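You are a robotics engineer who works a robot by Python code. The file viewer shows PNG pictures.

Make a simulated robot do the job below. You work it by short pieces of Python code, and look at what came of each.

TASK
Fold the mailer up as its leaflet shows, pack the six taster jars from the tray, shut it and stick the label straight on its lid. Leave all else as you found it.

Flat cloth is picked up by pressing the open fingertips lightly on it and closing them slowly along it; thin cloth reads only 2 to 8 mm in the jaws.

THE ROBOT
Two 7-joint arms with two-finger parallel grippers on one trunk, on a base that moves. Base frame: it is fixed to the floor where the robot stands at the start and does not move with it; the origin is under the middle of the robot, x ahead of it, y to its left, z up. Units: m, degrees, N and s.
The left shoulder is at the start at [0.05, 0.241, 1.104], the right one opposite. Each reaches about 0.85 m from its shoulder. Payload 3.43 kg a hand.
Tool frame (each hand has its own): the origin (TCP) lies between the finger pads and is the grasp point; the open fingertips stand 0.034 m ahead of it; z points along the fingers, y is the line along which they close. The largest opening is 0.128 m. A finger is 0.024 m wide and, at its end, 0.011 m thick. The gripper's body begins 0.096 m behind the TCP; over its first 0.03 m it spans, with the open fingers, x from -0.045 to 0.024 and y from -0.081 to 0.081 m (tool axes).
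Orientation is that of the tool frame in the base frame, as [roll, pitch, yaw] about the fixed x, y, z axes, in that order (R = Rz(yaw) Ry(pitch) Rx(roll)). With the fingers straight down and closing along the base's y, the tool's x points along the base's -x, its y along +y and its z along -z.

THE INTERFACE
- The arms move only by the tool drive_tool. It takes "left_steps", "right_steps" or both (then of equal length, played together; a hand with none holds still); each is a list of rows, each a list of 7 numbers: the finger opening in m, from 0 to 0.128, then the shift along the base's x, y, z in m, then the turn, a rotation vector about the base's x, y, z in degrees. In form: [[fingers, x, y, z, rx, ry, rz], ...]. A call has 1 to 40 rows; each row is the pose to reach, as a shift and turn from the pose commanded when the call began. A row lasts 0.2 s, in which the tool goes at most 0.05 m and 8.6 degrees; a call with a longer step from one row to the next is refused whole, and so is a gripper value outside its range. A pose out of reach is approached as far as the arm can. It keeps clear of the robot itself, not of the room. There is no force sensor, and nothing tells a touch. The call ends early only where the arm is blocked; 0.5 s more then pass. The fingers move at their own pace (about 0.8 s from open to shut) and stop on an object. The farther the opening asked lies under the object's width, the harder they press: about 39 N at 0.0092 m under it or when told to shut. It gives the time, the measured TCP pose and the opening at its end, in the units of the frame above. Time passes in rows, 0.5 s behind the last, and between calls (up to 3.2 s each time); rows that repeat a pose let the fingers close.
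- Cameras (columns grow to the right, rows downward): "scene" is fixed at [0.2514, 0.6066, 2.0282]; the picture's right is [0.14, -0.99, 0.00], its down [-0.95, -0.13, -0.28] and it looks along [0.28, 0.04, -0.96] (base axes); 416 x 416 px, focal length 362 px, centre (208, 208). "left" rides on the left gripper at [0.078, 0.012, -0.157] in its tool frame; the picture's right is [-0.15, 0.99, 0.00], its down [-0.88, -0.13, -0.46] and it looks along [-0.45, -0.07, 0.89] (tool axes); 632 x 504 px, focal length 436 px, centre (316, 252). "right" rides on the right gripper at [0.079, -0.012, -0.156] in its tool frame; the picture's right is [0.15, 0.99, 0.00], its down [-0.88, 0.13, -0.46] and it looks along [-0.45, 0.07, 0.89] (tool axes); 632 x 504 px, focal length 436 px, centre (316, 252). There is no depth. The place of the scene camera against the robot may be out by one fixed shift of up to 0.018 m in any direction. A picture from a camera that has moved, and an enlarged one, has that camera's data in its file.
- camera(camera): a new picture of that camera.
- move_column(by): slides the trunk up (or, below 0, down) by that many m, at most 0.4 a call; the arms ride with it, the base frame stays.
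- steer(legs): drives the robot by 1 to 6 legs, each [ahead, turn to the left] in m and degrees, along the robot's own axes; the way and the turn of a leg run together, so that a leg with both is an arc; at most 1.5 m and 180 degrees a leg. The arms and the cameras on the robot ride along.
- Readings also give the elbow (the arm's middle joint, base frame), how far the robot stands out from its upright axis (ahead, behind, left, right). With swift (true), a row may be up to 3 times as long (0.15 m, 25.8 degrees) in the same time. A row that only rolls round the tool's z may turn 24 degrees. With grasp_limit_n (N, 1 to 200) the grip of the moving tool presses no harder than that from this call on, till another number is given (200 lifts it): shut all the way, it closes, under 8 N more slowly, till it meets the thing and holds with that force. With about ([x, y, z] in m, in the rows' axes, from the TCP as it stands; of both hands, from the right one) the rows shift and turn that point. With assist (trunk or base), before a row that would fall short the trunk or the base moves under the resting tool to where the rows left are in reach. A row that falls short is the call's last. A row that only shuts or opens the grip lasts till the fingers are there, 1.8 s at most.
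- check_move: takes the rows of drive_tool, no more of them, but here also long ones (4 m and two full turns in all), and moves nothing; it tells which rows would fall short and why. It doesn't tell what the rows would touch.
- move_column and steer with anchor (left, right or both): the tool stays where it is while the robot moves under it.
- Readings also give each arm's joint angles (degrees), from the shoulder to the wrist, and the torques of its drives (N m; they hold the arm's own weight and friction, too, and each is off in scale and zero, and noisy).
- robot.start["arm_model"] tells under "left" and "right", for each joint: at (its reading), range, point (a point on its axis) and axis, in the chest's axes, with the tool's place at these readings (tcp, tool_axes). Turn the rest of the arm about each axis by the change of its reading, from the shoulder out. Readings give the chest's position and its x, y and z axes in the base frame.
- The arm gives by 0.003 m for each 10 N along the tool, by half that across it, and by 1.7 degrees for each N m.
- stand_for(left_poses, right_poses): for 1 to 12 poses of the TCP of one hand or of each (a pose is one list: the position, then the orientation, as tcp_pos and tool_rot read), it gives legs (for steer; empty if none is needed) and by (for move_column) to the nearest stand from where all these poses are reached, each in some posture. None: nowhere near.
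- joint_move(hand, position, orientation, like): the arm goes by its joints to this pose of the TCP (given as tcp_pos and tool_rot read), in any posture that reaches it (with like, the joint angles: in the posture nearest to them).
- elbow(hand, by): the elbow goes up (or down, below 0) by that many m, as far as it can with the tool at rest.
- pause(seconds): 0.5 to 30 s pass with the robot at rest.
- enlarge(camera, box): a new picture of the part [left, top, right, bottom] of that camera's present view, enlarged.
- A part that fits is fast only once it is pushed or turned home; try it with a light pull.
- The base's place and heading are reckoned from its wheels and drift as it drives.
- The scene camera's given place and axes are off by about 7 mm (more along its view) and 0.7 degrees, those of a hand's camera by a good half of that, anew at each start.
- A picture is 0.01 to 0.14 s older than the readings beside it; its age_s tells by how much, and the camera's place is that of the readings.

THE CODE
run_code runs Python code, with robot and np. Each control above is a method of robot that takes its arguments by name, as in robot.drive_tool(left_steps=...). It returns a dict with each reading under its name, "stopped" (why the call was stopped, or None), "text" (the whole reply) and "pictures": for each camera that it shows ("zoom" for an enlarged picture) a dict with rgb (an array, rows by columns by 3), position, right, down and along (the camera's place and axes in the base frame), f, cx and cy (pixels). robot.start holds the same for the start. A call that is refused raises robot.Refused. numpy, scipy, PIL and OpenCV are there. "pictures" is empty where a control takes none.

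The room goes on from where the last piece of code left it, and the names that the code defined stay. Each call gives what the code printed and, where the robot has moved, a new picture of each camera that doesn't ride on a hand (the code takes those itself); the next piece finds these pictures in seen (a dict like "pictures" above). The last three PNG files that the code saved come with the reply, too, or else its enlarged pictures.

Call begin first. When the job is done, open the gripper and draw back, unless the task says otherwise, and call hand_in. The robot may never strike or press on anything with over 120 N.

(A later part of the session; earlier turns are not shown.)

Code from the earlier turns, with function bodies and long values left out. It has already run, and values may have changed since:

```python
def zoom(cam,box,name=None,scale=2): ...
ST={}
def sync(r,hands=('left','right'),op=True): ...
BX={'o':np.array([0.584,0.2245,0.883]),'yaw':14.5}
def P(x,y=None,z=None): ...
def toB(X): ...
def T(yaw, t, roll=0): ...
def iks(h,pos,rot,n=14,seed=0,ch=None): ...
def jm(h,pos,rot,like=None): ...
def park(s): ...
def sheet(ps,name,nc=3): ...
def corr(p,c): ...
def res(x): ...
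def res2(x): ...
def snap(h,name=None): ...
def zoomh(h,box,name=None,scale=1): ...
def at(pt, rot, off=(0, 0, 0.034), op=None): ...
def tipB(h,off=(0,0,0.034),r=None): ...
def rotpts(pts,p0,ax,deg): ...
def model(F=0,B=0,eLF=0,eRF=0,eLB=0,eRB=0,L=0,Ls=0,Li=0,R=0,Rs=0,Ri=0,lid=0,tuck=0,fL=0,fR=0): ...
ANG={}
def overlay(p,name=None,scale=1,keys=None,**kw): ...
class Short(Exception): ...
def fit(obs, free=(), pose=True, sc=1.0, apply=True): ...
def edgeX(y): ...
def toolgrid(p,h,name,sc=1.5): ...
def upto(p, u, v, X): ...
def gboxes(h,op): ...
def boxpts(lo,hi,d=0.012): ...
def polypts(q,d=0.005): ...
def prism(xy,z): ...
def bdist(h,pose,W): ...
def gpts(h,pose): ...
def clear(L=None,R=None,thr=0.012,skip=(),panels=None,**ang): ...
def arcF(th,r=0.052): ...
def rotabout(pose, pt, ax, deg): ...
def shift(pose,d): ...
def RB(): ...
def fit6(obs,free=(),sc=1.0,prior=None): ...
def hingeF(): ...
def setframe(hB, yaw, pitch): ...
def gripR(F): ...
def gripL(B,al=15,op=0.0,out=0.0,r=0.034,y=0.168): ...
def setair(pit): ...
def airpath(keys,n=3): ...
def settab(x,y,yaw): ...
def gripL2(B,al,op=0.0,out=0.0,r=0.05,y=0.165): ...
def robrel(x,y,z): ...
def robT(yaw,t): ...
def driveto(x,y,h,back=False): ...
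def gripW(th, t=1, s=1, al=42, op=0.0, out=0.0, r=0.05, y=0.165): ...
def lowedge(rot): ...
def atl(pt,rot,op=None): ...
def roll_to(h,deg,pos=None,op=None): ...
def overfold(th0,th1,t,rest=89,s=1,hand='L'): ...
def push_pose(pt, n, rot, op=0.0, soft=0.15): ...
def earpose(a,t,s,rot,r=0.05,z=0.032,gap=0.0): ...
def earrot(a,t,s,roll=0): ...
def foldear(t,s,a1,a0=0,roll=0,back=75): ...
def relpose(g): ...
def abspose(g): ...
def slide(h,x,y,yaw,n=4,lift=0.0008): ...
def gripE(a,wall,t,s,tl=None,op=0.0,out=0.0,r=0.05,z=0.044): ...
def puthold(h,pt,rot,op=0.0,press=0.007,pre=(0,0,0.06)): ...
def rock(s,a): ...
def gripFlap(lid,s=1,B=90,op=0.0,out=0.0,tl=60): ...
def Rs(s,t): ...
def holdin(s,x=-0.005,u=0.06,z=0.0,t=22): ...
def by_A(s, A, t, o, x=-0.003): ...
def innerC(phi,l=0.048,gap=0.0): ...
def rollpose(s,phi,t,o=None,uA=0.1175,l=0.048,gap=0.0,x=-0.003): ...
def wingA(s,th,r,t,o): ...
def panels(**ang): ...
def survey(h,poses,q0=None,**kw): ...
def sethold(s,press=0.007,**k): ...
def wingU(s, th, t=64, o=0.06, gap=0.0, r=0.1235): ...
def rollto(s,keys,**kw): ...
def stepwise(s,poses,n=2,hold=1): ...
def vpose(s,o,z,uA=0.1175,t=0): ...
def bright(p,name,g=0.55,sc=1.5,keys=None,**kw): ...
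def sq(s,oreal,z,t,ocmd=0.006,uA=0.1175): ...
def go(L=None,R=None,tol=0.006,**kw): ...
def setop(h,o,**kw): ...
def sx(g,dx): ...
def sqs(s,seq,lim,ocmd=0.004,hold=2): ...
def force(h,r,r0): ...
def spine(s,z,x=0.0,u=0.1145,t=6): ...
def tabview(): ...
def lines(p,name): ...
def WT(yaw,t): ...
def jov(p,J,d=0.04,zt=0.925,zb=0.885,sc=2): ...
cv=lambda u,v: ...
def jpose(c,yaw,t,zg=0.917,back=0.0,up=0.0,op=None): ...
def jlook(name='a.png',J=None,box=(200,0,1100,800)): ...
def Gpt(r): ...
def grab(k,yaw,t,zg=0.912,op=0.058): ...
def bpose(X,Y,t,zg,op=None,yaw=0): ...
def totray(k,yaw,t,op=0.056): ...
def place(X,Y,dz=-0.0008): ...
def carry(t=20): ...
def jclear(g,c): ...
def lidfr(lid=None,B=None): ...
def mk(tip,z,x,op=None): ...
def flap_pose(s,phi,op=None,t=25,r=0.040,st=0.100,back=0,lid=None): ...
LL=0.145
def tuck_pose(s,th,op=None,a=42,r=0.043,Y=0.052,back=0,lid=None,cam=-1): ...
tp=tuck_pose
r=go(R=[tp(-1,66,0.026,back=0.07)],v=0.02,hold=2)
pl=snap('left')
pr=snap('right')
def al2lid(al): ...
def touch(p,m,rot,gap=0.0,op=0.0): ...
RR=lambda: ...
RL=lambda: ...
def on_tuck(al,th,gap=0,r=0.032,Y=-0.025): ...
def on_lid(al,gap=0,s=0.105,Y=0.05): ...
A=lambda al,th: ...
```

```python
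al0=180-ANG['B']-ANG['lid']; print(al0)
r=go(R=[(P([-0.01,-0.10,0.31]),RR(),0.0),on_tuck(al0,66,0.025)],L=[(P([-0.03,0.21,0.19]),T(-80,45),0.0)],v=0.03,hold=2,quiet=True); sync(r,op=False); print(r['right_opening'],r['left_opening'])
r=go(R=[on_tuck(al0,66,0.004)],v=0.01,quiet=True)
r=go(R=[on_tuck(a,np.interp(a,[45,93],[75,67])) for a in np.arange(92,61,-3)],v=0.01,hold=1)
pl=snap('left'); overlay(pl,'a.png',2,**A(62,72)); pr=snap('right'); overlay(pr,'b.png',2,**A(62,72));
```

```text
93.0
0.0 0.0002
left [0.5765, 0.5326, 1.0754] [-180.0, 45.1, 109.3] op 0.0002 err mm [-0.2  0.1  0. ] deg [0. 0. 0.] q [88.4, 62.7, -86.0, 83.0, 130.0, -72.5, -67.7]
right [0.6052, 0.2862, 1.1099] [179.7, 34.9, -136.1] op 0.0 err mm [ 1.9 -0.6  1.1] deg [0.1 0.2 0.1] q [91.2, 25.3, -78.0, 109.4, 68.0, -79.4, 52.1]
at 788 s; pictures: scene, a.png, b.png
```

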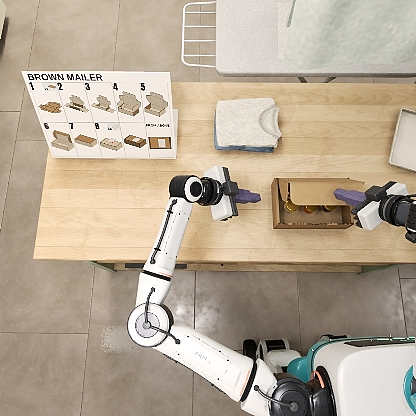

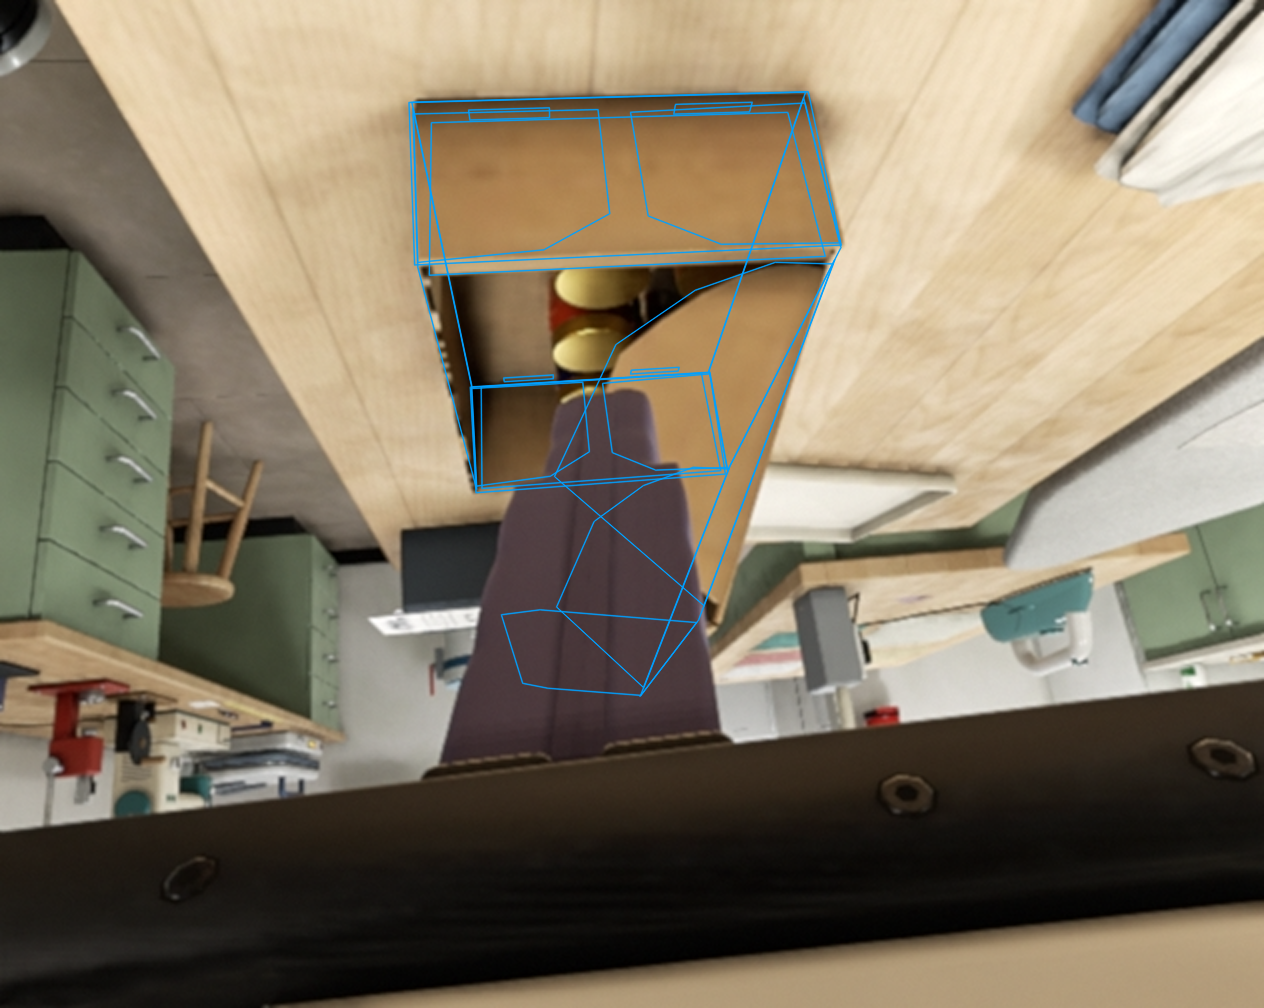

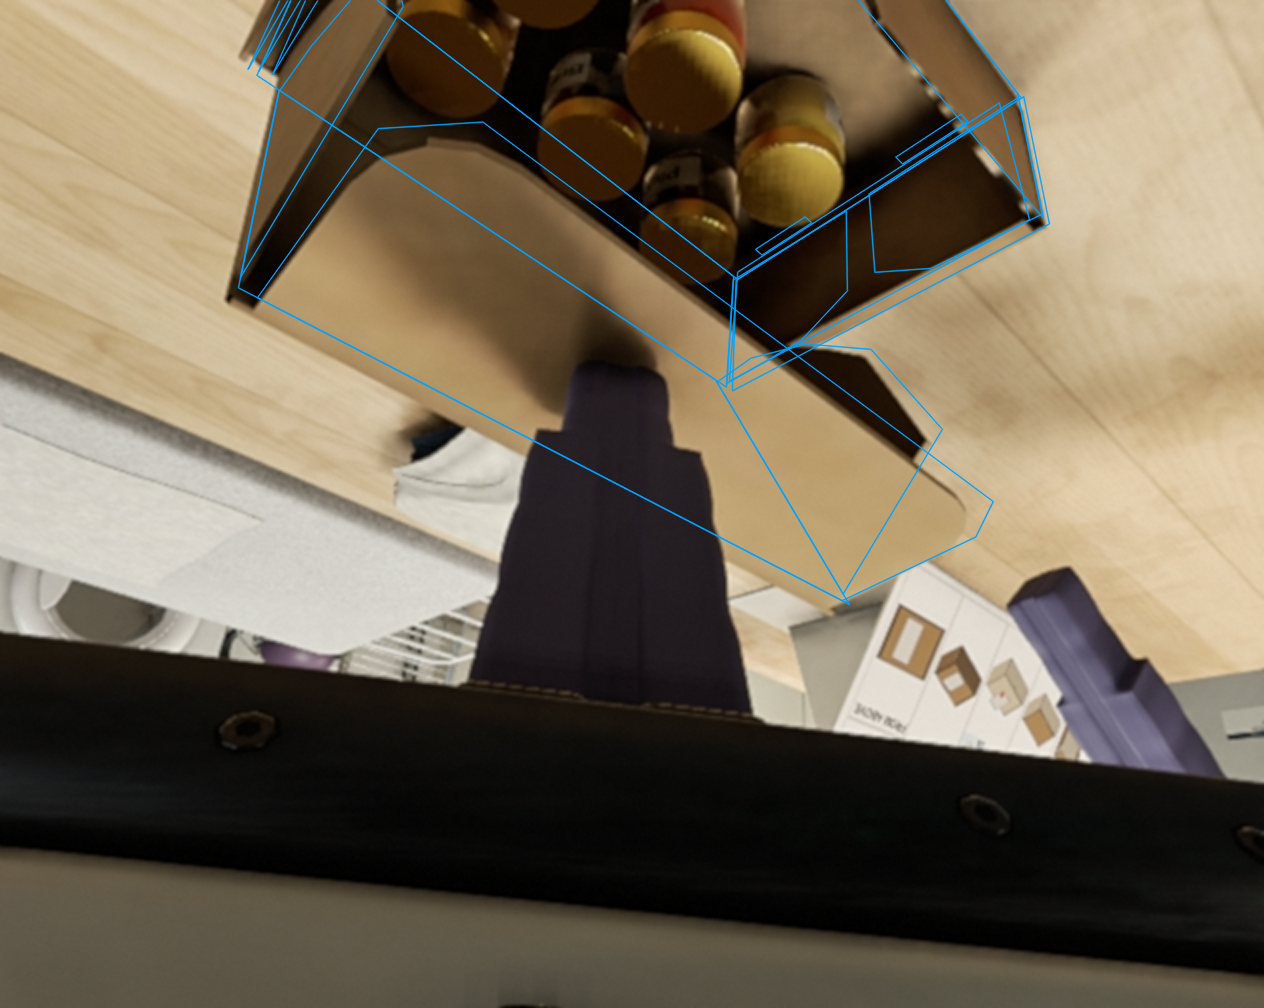

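```python
seq=[on_tuck(a,np.interp(a,[45,93],[75,67])) for a in np.arange(60,44,-3)]
r=go(R=seq,L=[(None,None,0.11)],v=0.008,hold=3)
pl=snap('left'); overlay(pl,'a.png',2,**A(46,75)); pr=snap('right'); overlay(pr,'b.png',2,**A(46,75)); zoom('scene',[260,140,380,240],'c.png');
```

```text
left [0.5769, 0.5329, 1.075] [179.9, 45.1, 109.3] op 0.1096 err mm [ 0.2  0.4 -0.4] deg [ 0.  -0.1  0.1] q [88.4, 62.6, -86.0, 82.9, 130.0, -72.5, -67.8]
right [0.5742, 0.2818, 1.0738] [179.7, 34.8, -136.0] op 0.0 err mm [2.8 0.1 2.5] deg [0.  0.3 0.2] q [87.5, 26.1, -80.7, 116.8, 62.4, -79.5, 58.7]
at 791 s; pictures: scene, a.png, b.png, c.png
```

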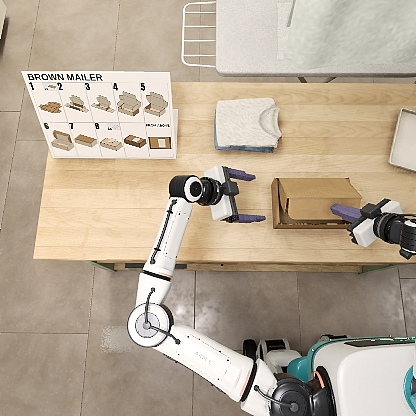

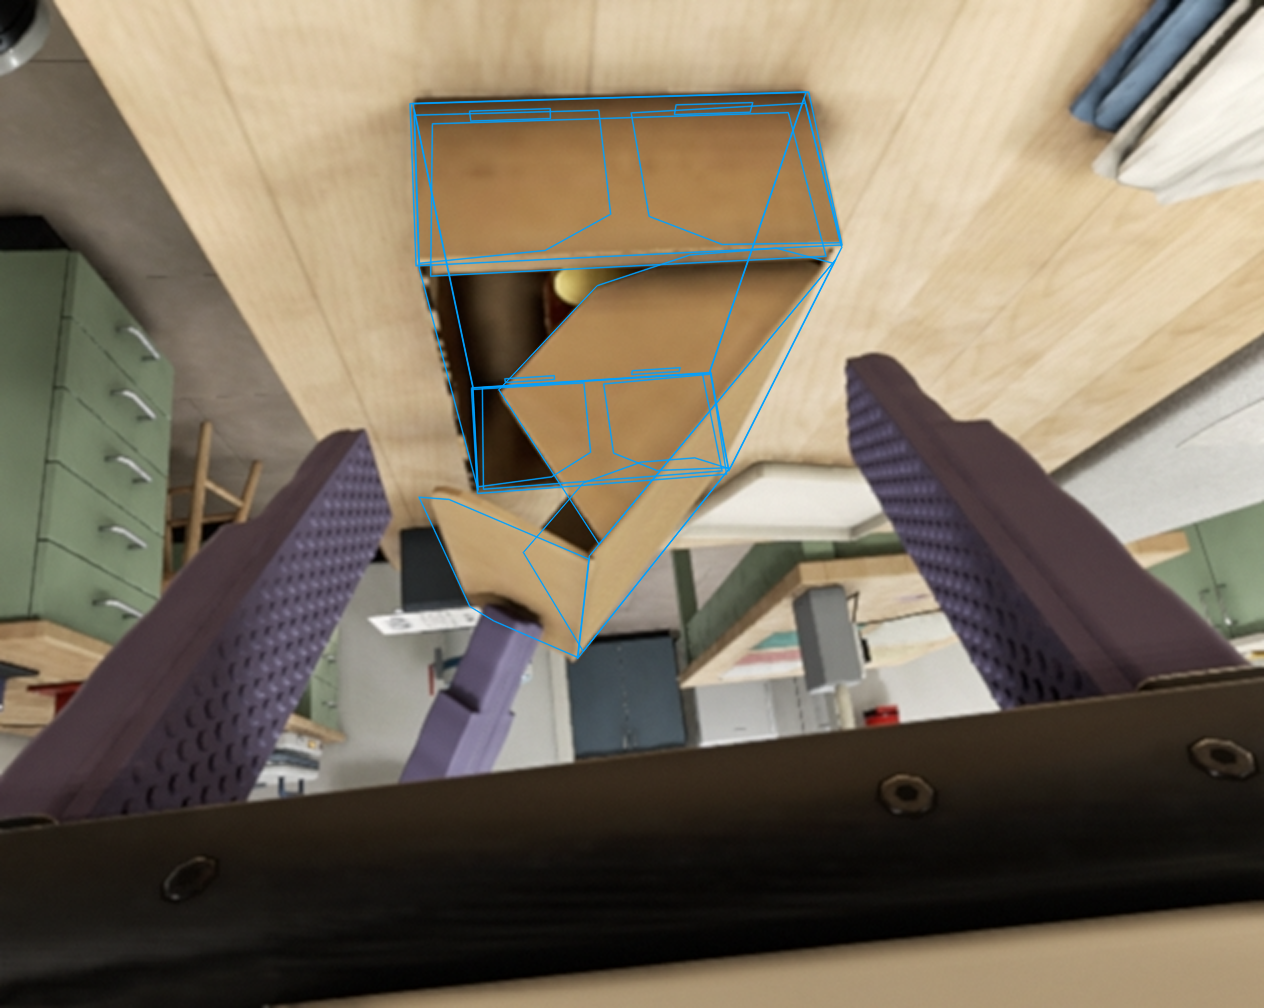

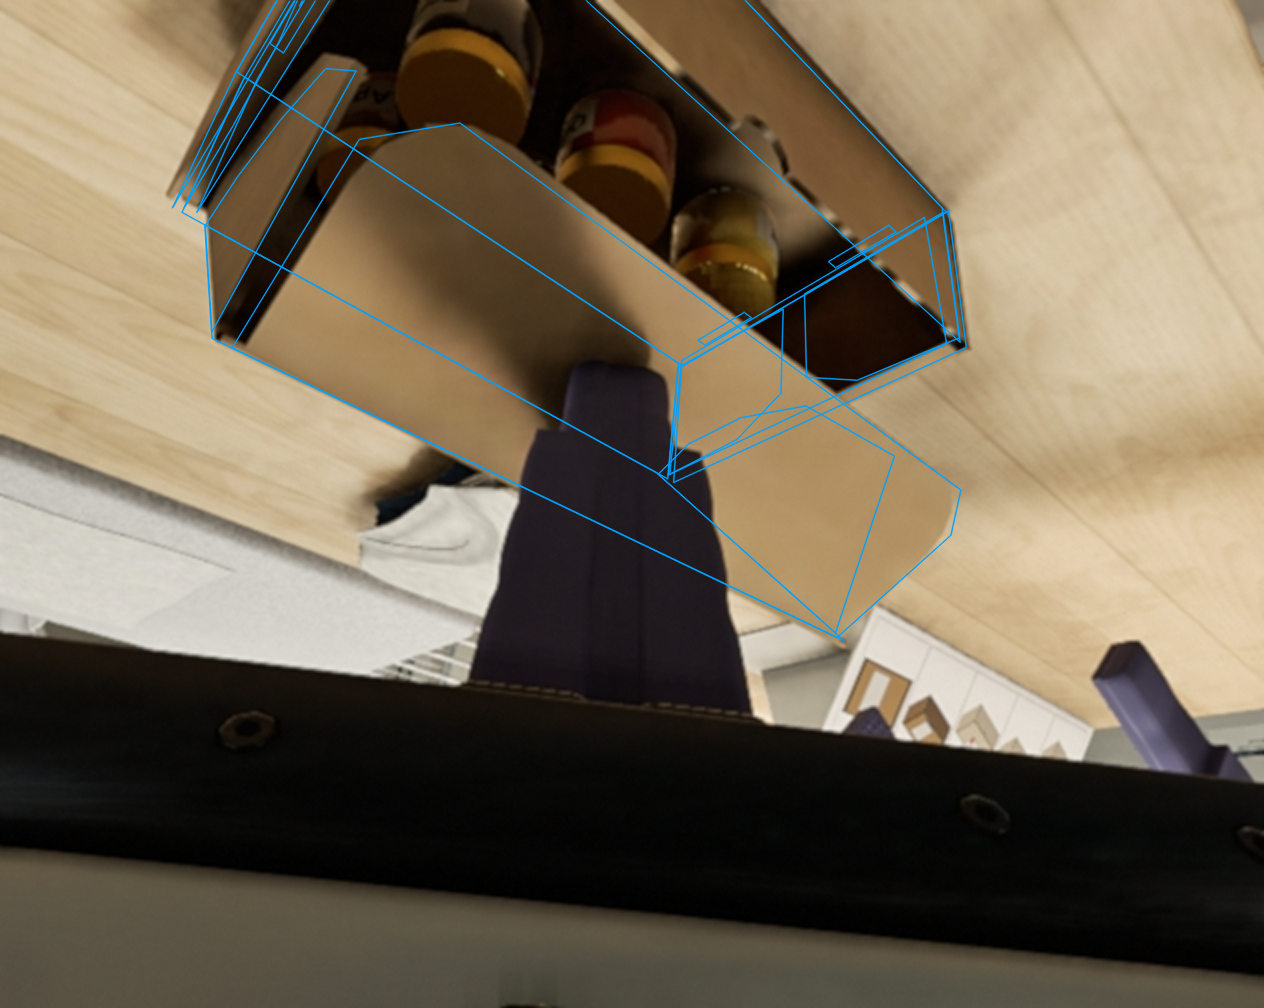

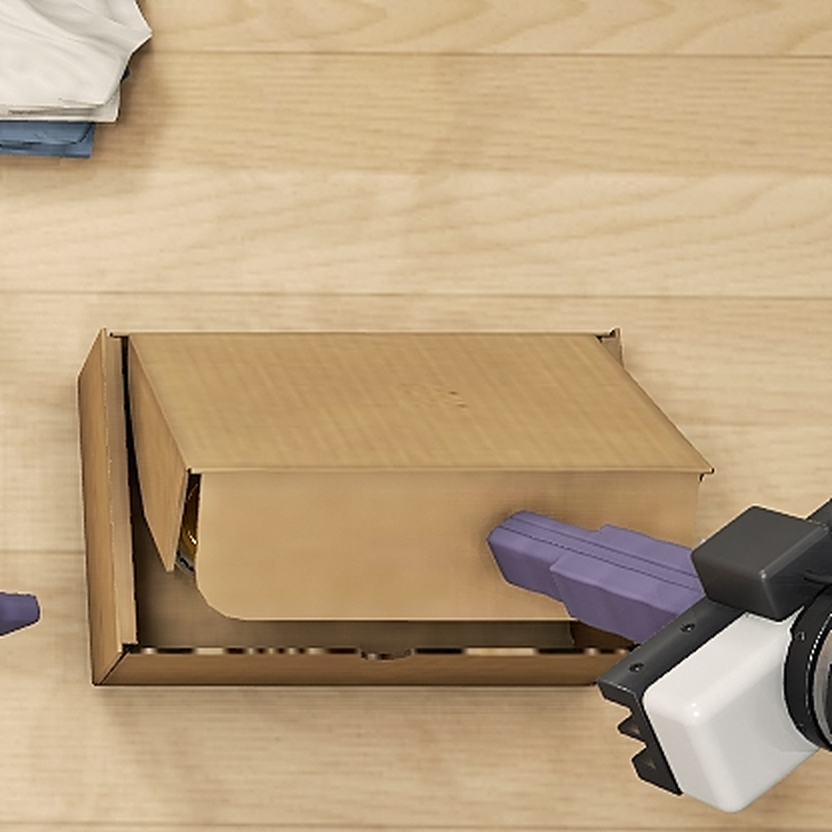

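```python
seq=[on_tuck(a,t) for a,t in zip(np.linspace(44,33,10),np.linspace(78,101,10))]
r=go(R=seq,v=0.006,hold=2)
pl=snap('left'); overlay(pl,'a.png',2,**A(33,103)); pr=snap('right'); overlay(pr,'b.png',2,**A(33,103)); zoom('scene',[260,140,380,240],'c.png');
```

```text
left [0.5768, 0.5328, 1.0751] [179.9, 45.1, 109.3] op 0.1096 err mm [ 0.1  0.3 -0.3] deg [ 0.  -0.1  0.1] q [88.5, 62.6, -85.9, 82.9, 130.0, -72.6, -67.7]
right [0.5615, 0.2793, 1.0347] [179.7, 34.8, -136.0] op 0.0 err mm [ 0.5 -0.8  1.5] deg [0.  0.3 0.2] q [84.1, 26.7, -84.8, 119.5, 56.4, -77.3, 62.1]
at 794 s; pictures: scene, a.png, b.png, c.png
```

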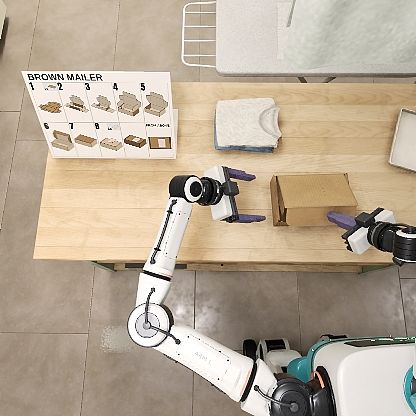

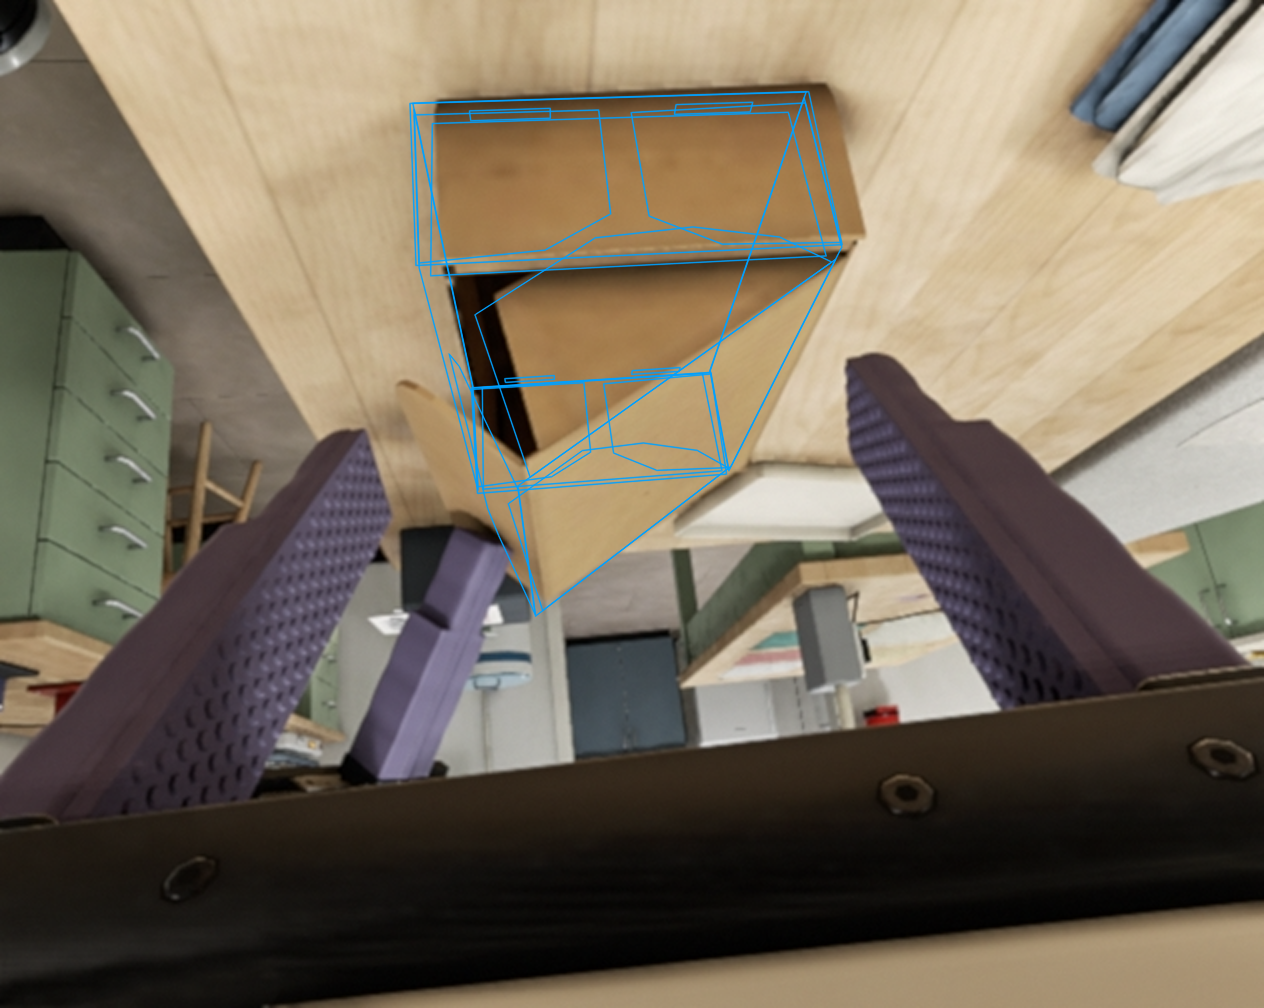

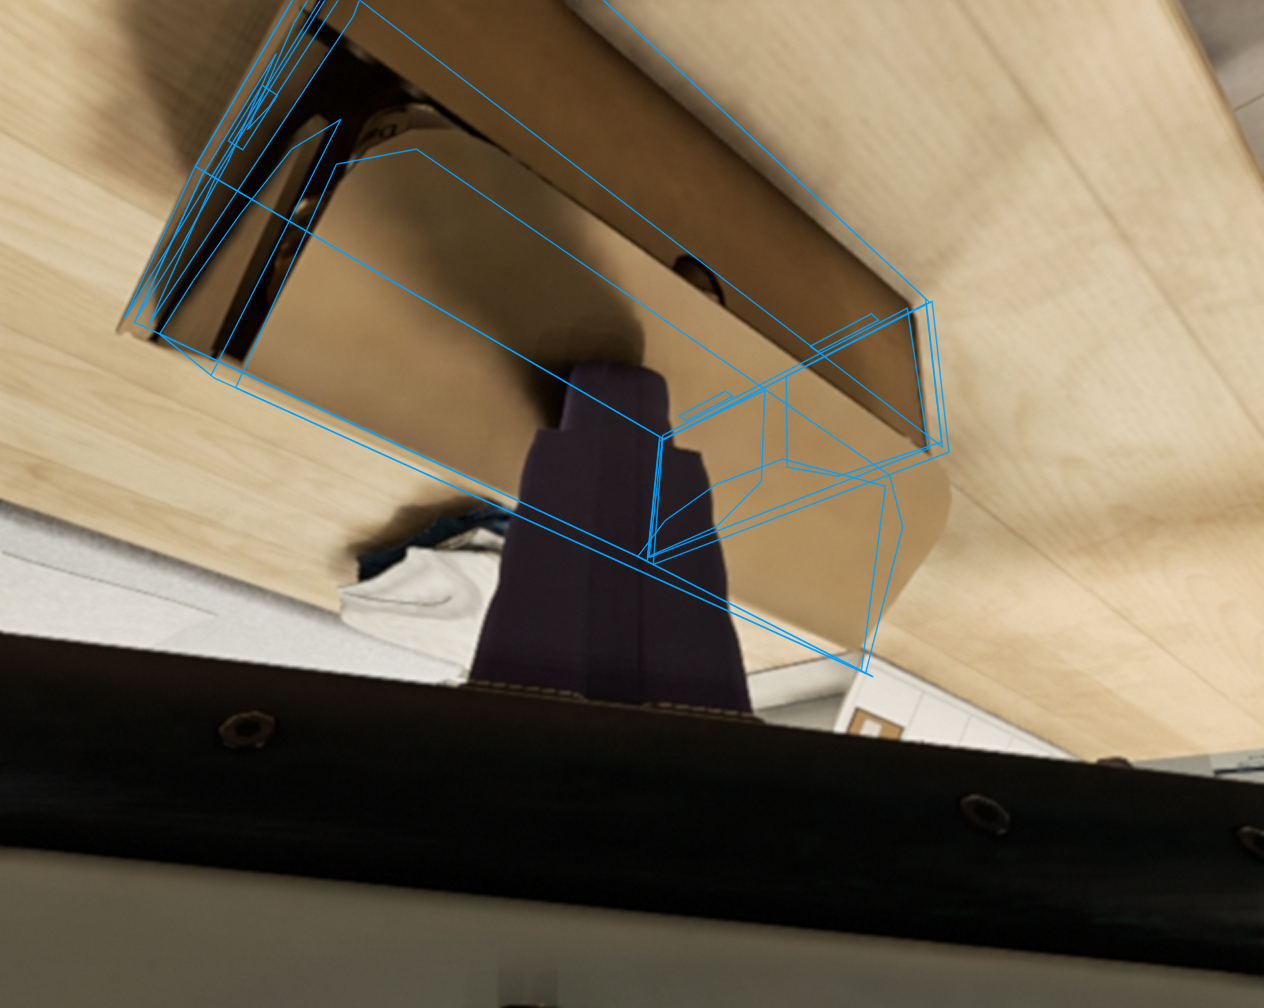

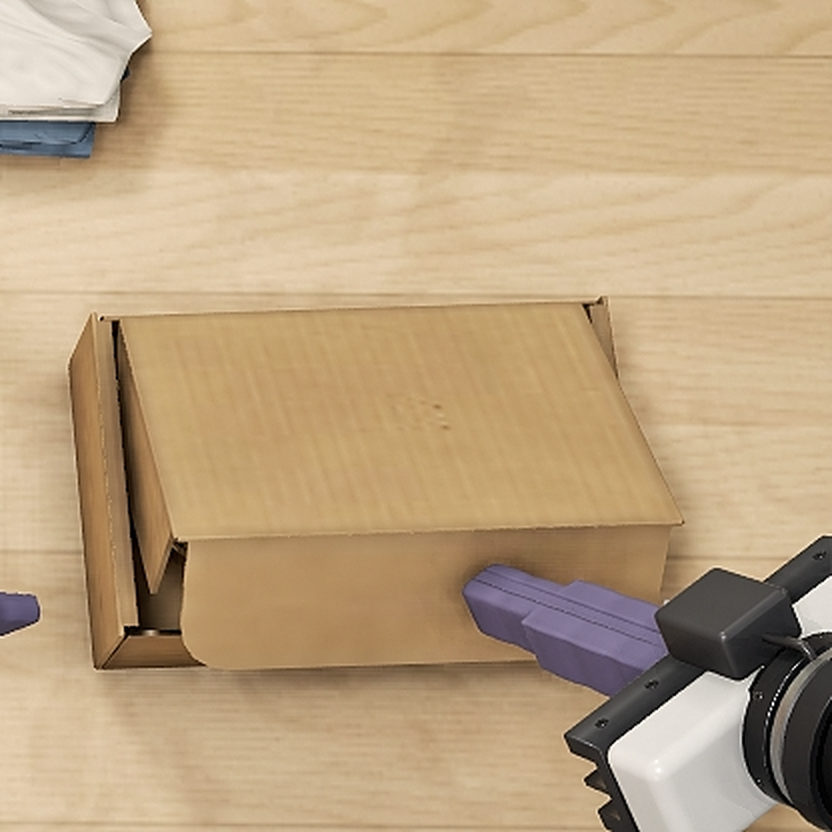

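```python
ANG['lid']=al2lid(30); ANG['tuck']=84
fit([(pl,(-0.075,0.1173,-0.002),(438,102)),(pl,(0.075,0.1173,-0.002),(826,84)),(pl,(0.075,0.1173,0.070),(864,234)),
     (pr,(-0.075,0.1173,0.070),(931,453)),(pr,(-0.075,0.1173,-0.002),(918,312)),(pr,(0.075,-0.1173,0.070),(119,330)),(pl,('lid',2),(527,457)),(pl,('lid',1),(543,614)),(pl,('tuck',3),(402,385)),(pl,('fL',4),(496,294))],free=('lid','tuck'),sc=2)
print('alpha',180-ANG['B']-ANG['lid'], model(**ANG)['tuck'][2], 'tip',toB(ST['right'][0]+ST['right'][1].apply([0,0,0.034])))
overlay(pl,'a.png',2); overlay(pr,'b.png',2)
def hold_pose(z,op=0.085,t=4): return at([0.0,0.1215,z],T(-90,-t),op=op)
survey('left',[(hold_pose(z),{k:ANG[k] for k in('lid','tuck')},()) for z in(0.14,0.09,0.071)],other=tuple(ST['right']))
```

```text
pose [0.6466 0.3306 0.884 ] 9.58 shift mm [8.7 1.7] 0.58 {'lid': np.float64(61.6), 'tuck': np.float64(74.8)} res px [4.9 2.1 3.7 5.3 2.2 3.9 5.1 5.2 4.1 1.7]
alpha 30.1 [-0.0951 -0.088   0.0969] tip [-0.0767 -0.0245  0.1213]
{'tuck': 75} ['l.f--lid 5', 'l.f--tuck 9', 'l.f--fL 6', 'r.f+-tuck 4', 'r.f--tuck -0'] [104, 25, -102, 73, 101, -91, -45] 0.0
{'tuck': 75} ['l.f+-lid 6', 'l.f--lid 3', 'l.F--lid 1', 'l.f--tuck 7', 'l.F--tuck 5', 'l.f+-fL 6', 'l.f--fL 3', 'l.F--fL 1', 'r.f+-tuck 4', 'r.f--tuck -0'] [98, 25, -101, 74, 96, -88, -44] 0.0
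{'tuck': 75} ['l.f--eLF 6', 'l.f+-eLB 5', 'l.f+-lid 4', 'l.F--lid -0', 'l.F--tuck 4', 'l.f+-fL 4', 'l.f--fL 3', 'l.F--fL -0', 'l.f+-L 2', 'l.f--L 2', 'l.f+-Li 2', 'l.f--Li 2', 'r.f+-tuck 4', 'r.f--tuck -0'] [95, 25, -100, 74, 94, -87, -44] 0.0
at 794 s; pictures: a.png, b.png
```

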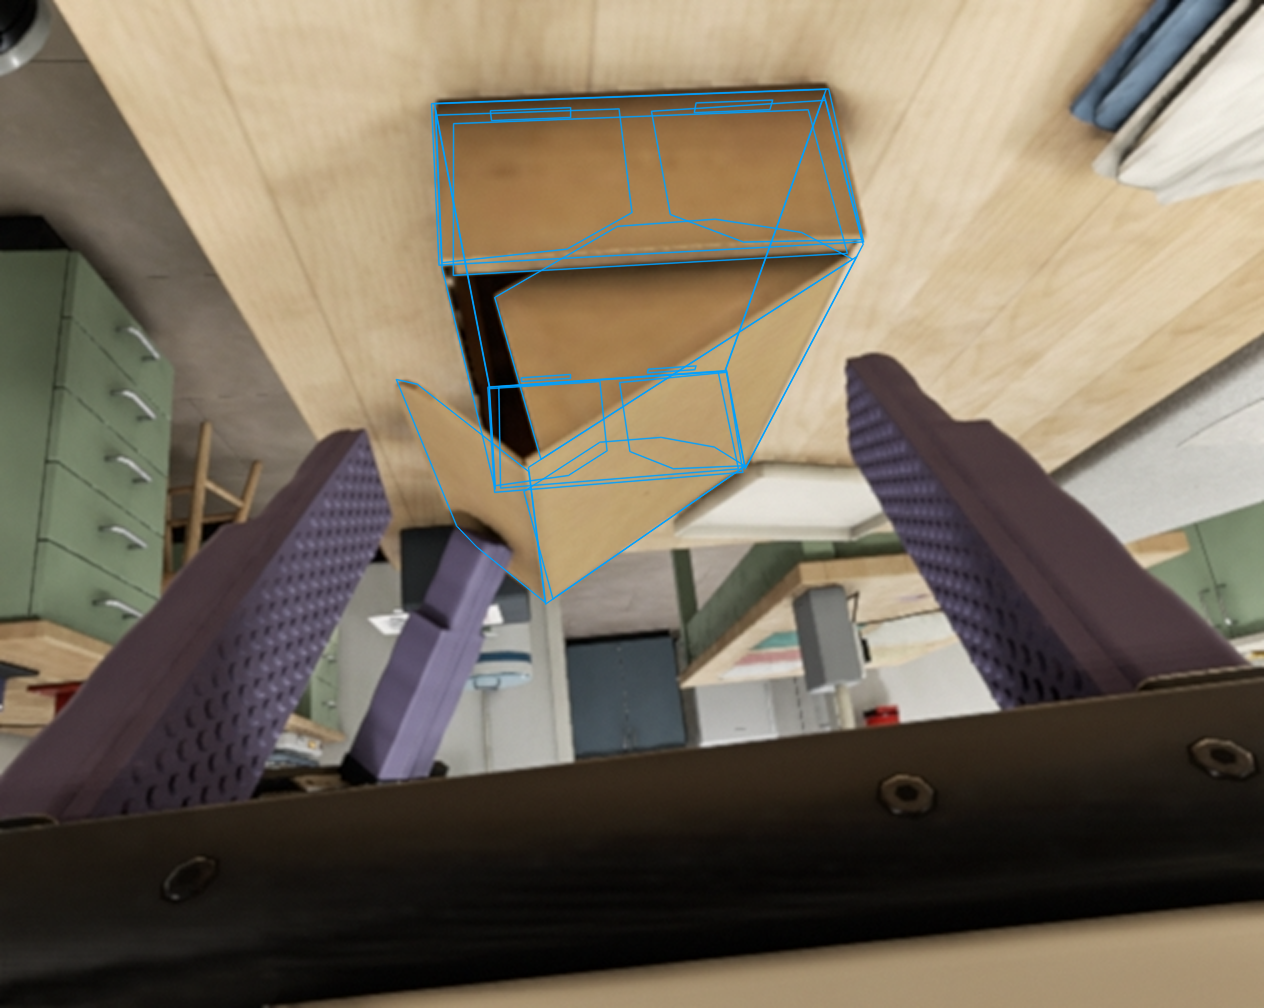

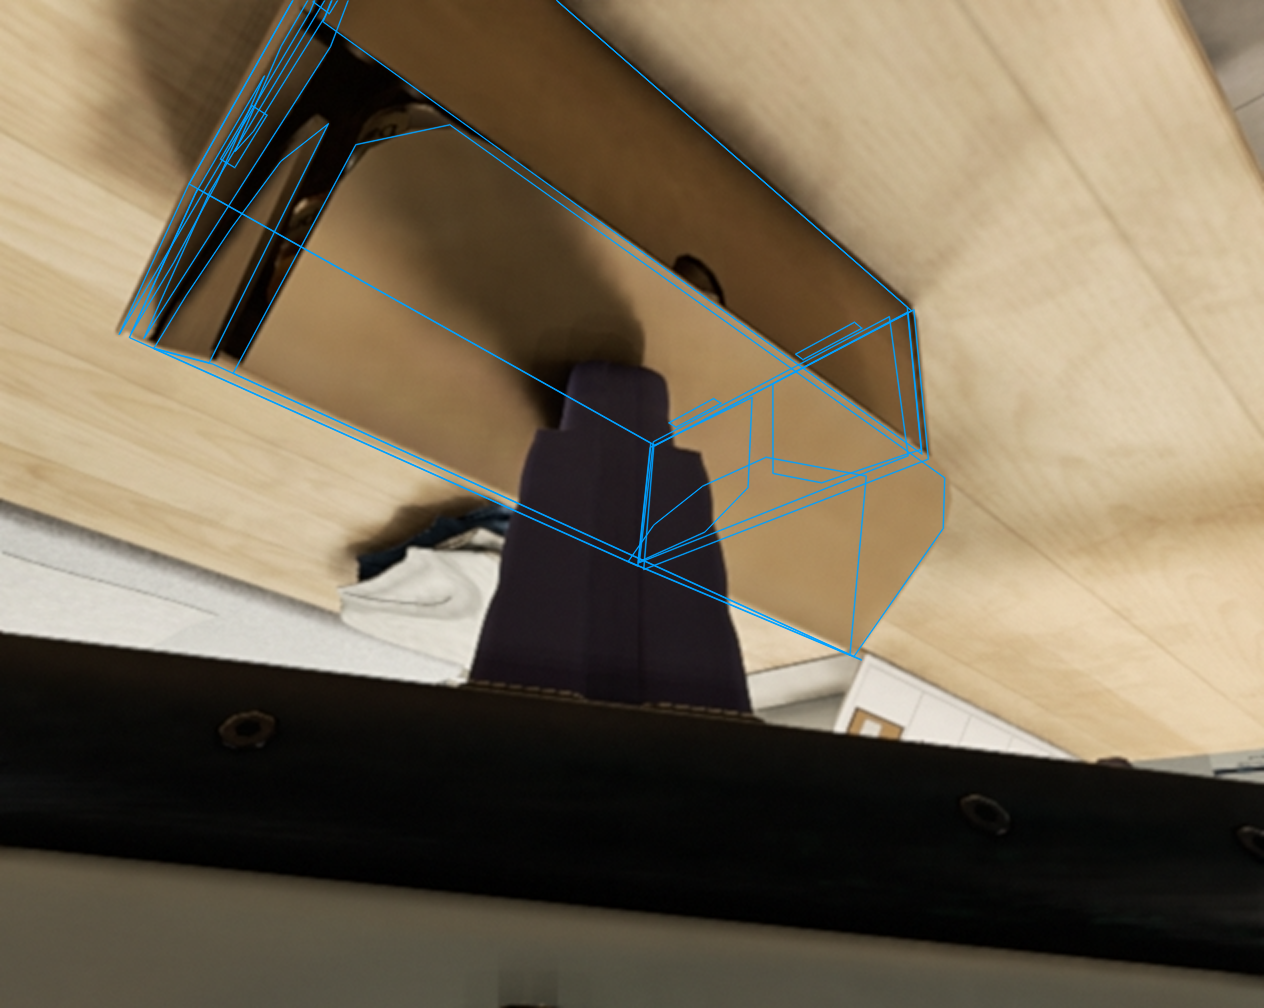

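```python
BX['yaw']=10.2
stop=lambda X,z,Y=0.04: at([X,Y,z],T(-90,20),op=0.0)
A0={k:ANG[k] for k in('lid','tuck')}
survey('left',[(g,A0,()) for g in(stop(0.09,0.16,0.16),stop(0.102,0.10),stop(0.102,0.04),stop(0.088,0.04))],other=tuple(ST['right']))
r=go(L=[(None,None,0.0)],hold=3,quiet=True)
r=go(L=[stop(0.06,0.17,0.19),stop(0.102,0.13,0.07),stop(0.102,0.10),stop(0.100,0.042)],v=0.025,hold=2); sync(r,('left',),op=False)
pl=snap('left'); overlay(pl,'a.png',2); zoom('scene',[260,140,380,240],'c.png');
```

```text
{'tuck': 75} ['r.f+-tuck 4', 'r.f--tuck 0'] [95, 20, -86, 30, 107, -94, -79] 0.0
{'tuck': 75} ['r.f+-tuck 4', 'r.f--tuck 0'] [89, 4, -80, 21, 100, -87, -74] 0.0
{'tuck': 75} ['r.f+-tuck 4', 'r.f--tuck 0'] [83, 2, -77, 17, 95, -83, -78] 0.0
{'tuck': 75} ['l.f+-B 12', 'l.f--B 1', 'l.F--B 11', 'l.f+-lid 12', 'l.f--lid 1', 'l.F--lid 6', 'r.f+-tuck 4', 'r.f--tuck 0'] [81, 10, -77, 34, 94, -82, -70] 0.0
left [0.7351, 0.3997, 0.9586] [-179.6, 20.1, 100.2] op 0.0001 err mm [-0.7  0.6  0.7] deg [-0.2  0.4 -0.1] q [84.8, 2.7, -88.5, 18.1, 106.9, -81.3, -78.2]
right [0.5615, 0.2793, 1.0346] [179.7, 34.9, -135.9] op 0.0 err mm [ 0.5 -0.8  1.4] deg [0.1 0.2 0.3] q [84.1, 26.7, -84.9, 119.6, 56.2, -77.3, 62.2]
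at 799 s; pictures: scene, a.png, c.png
```

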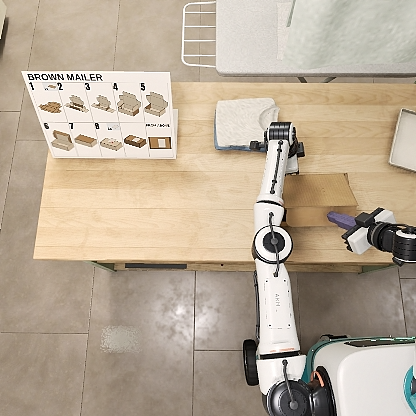

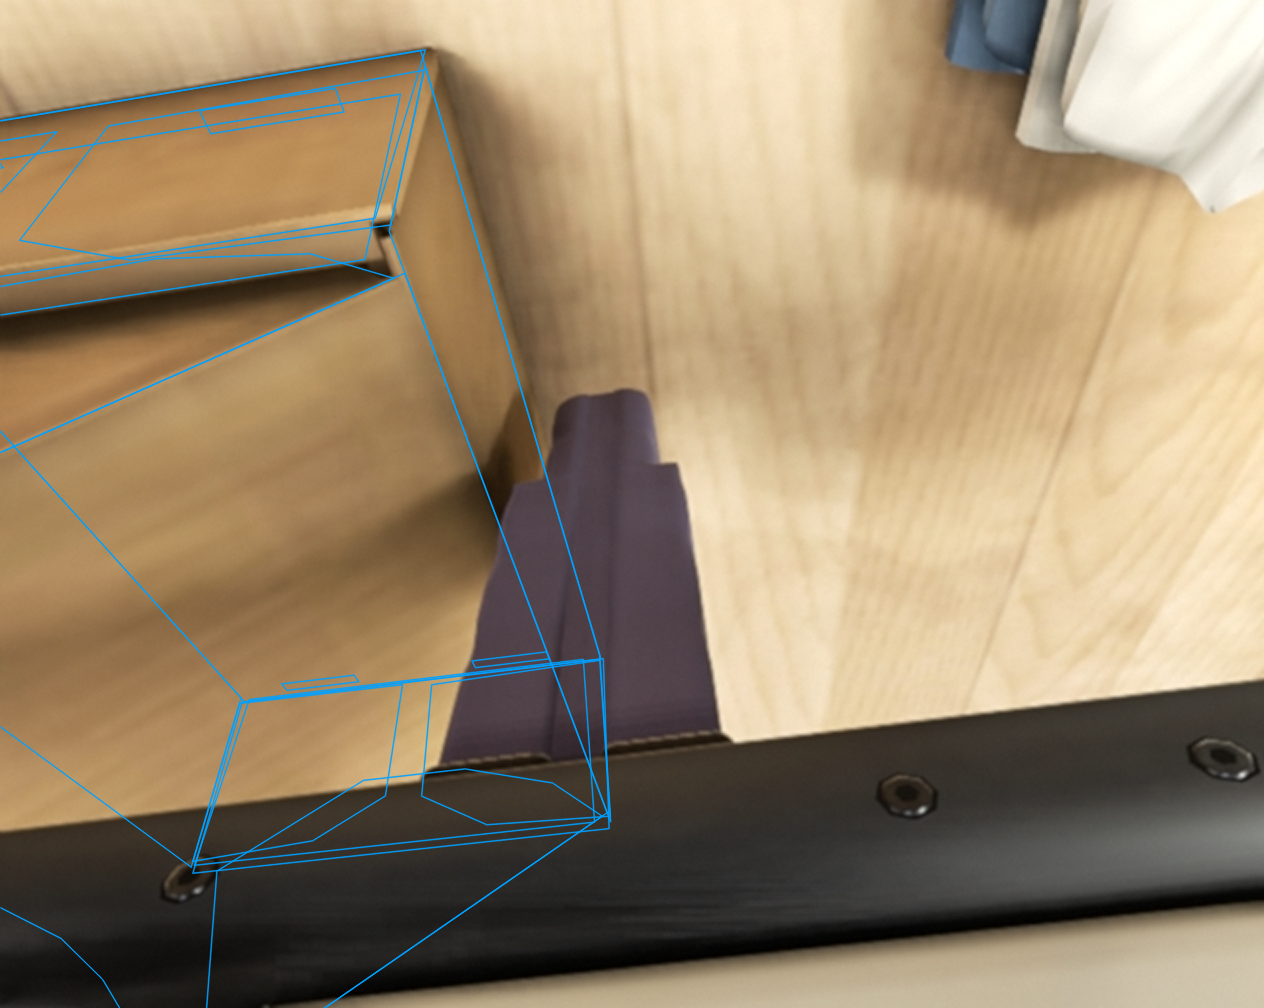

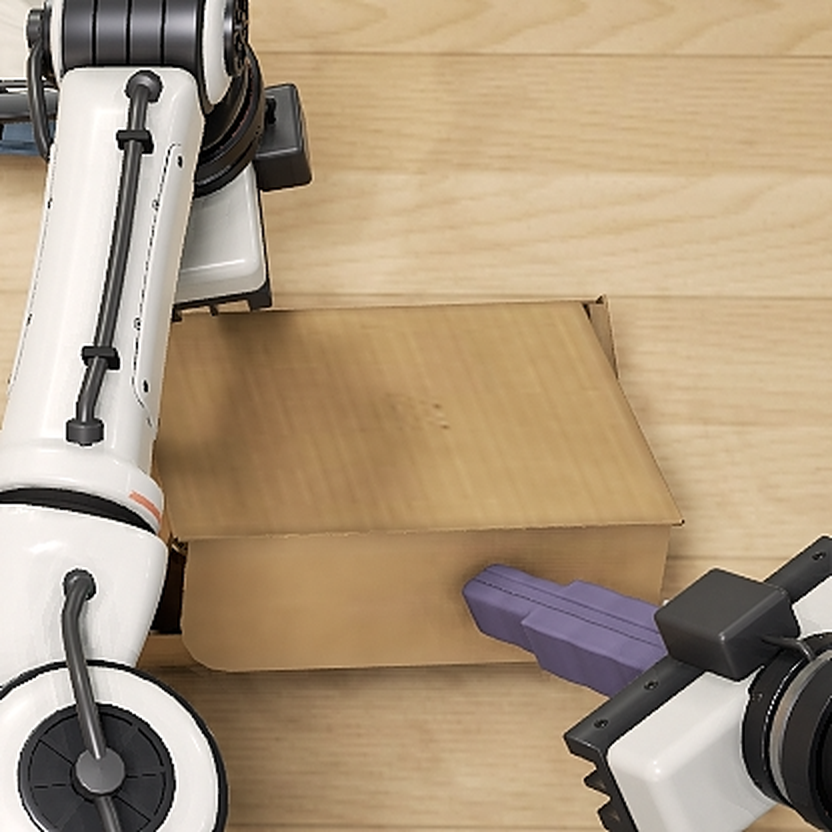

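```python
r=go(L=[stop(0.088,0.042)],v=0.005,hold=1,quiet=True)
tip=toB(np.array(r['right_tcp_pos'])+ST['right'][1].apply([0,0,0.034]))
H,u,n=lidfr(); f=np.radians(ANG['tuck']); e=u*np.cos(f)+n*np.sin(f); m=u*np.sin(f)-n*np.cos(f)
Rb=RB().inv()*ST['right'][1]; cs=[tip+Rb.apply([a,b,0]) for a in(-.0105,.0105) for b in(-.0105,.0105)]
print([(round((c-H-LL*u)@e,4),round((c-H-LL*u)@m,4)) for c in cs])
def tpt(al,th,r=0.025):
    H,u,n=lidfr(al2lid(al)); f=np.radians(th); return H+LL*u+r*(u*np.cos(f)+n*np.sin(f))
p0=ST['right'][0].copy(); R0=ST['right'][1]
rel=lambda al,th:(p0+RB().apply(tpt(al,th)-tpt(30,75)),R0,0.0)
r=go(R=[rel(31,t) for t in(80,85,90,95,100)],v=0.004,hold=2)
pr=snap('right'); overlay(pr,'b.png',2,**A(31,100)); zoom('scene',[260,140,380,240],'c.png'); pl=snap('left'); overlay(pl,'a.png',2,**A(31,100));
```

```text
[(np.float64(0.0185), np.float64(0.0006)), (np.float64(0.0268), np.float64(0.0088)), (np.float64(0.0371), np.float64(0.0021)), (np.float64(0.0455), np.float64(0.0103))]
left [0.7246, 0.3972, 0.9547] [179.6, 19.8, 100.0] op 0.0001 err mm [ 0.6  0.2 -3.2] deg [ 0.3 -0.3 -0.1] q [87.5, 10.1, -98.2, 34.0, 114.4, -75.7, -71.2]
right [0.5694, 0.2806, 1.0299] [179.8, 34.7, -136.0] op 0.0 err mm [-1.4 -1.2  0.2] deg [-0.1  0.3  0.1] q [84.9, 26.6, -85.4, 117.8, 57.2, -76.1, 61.0]
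at 802 s; pictures: scene, b.png, c.png, a.png
```

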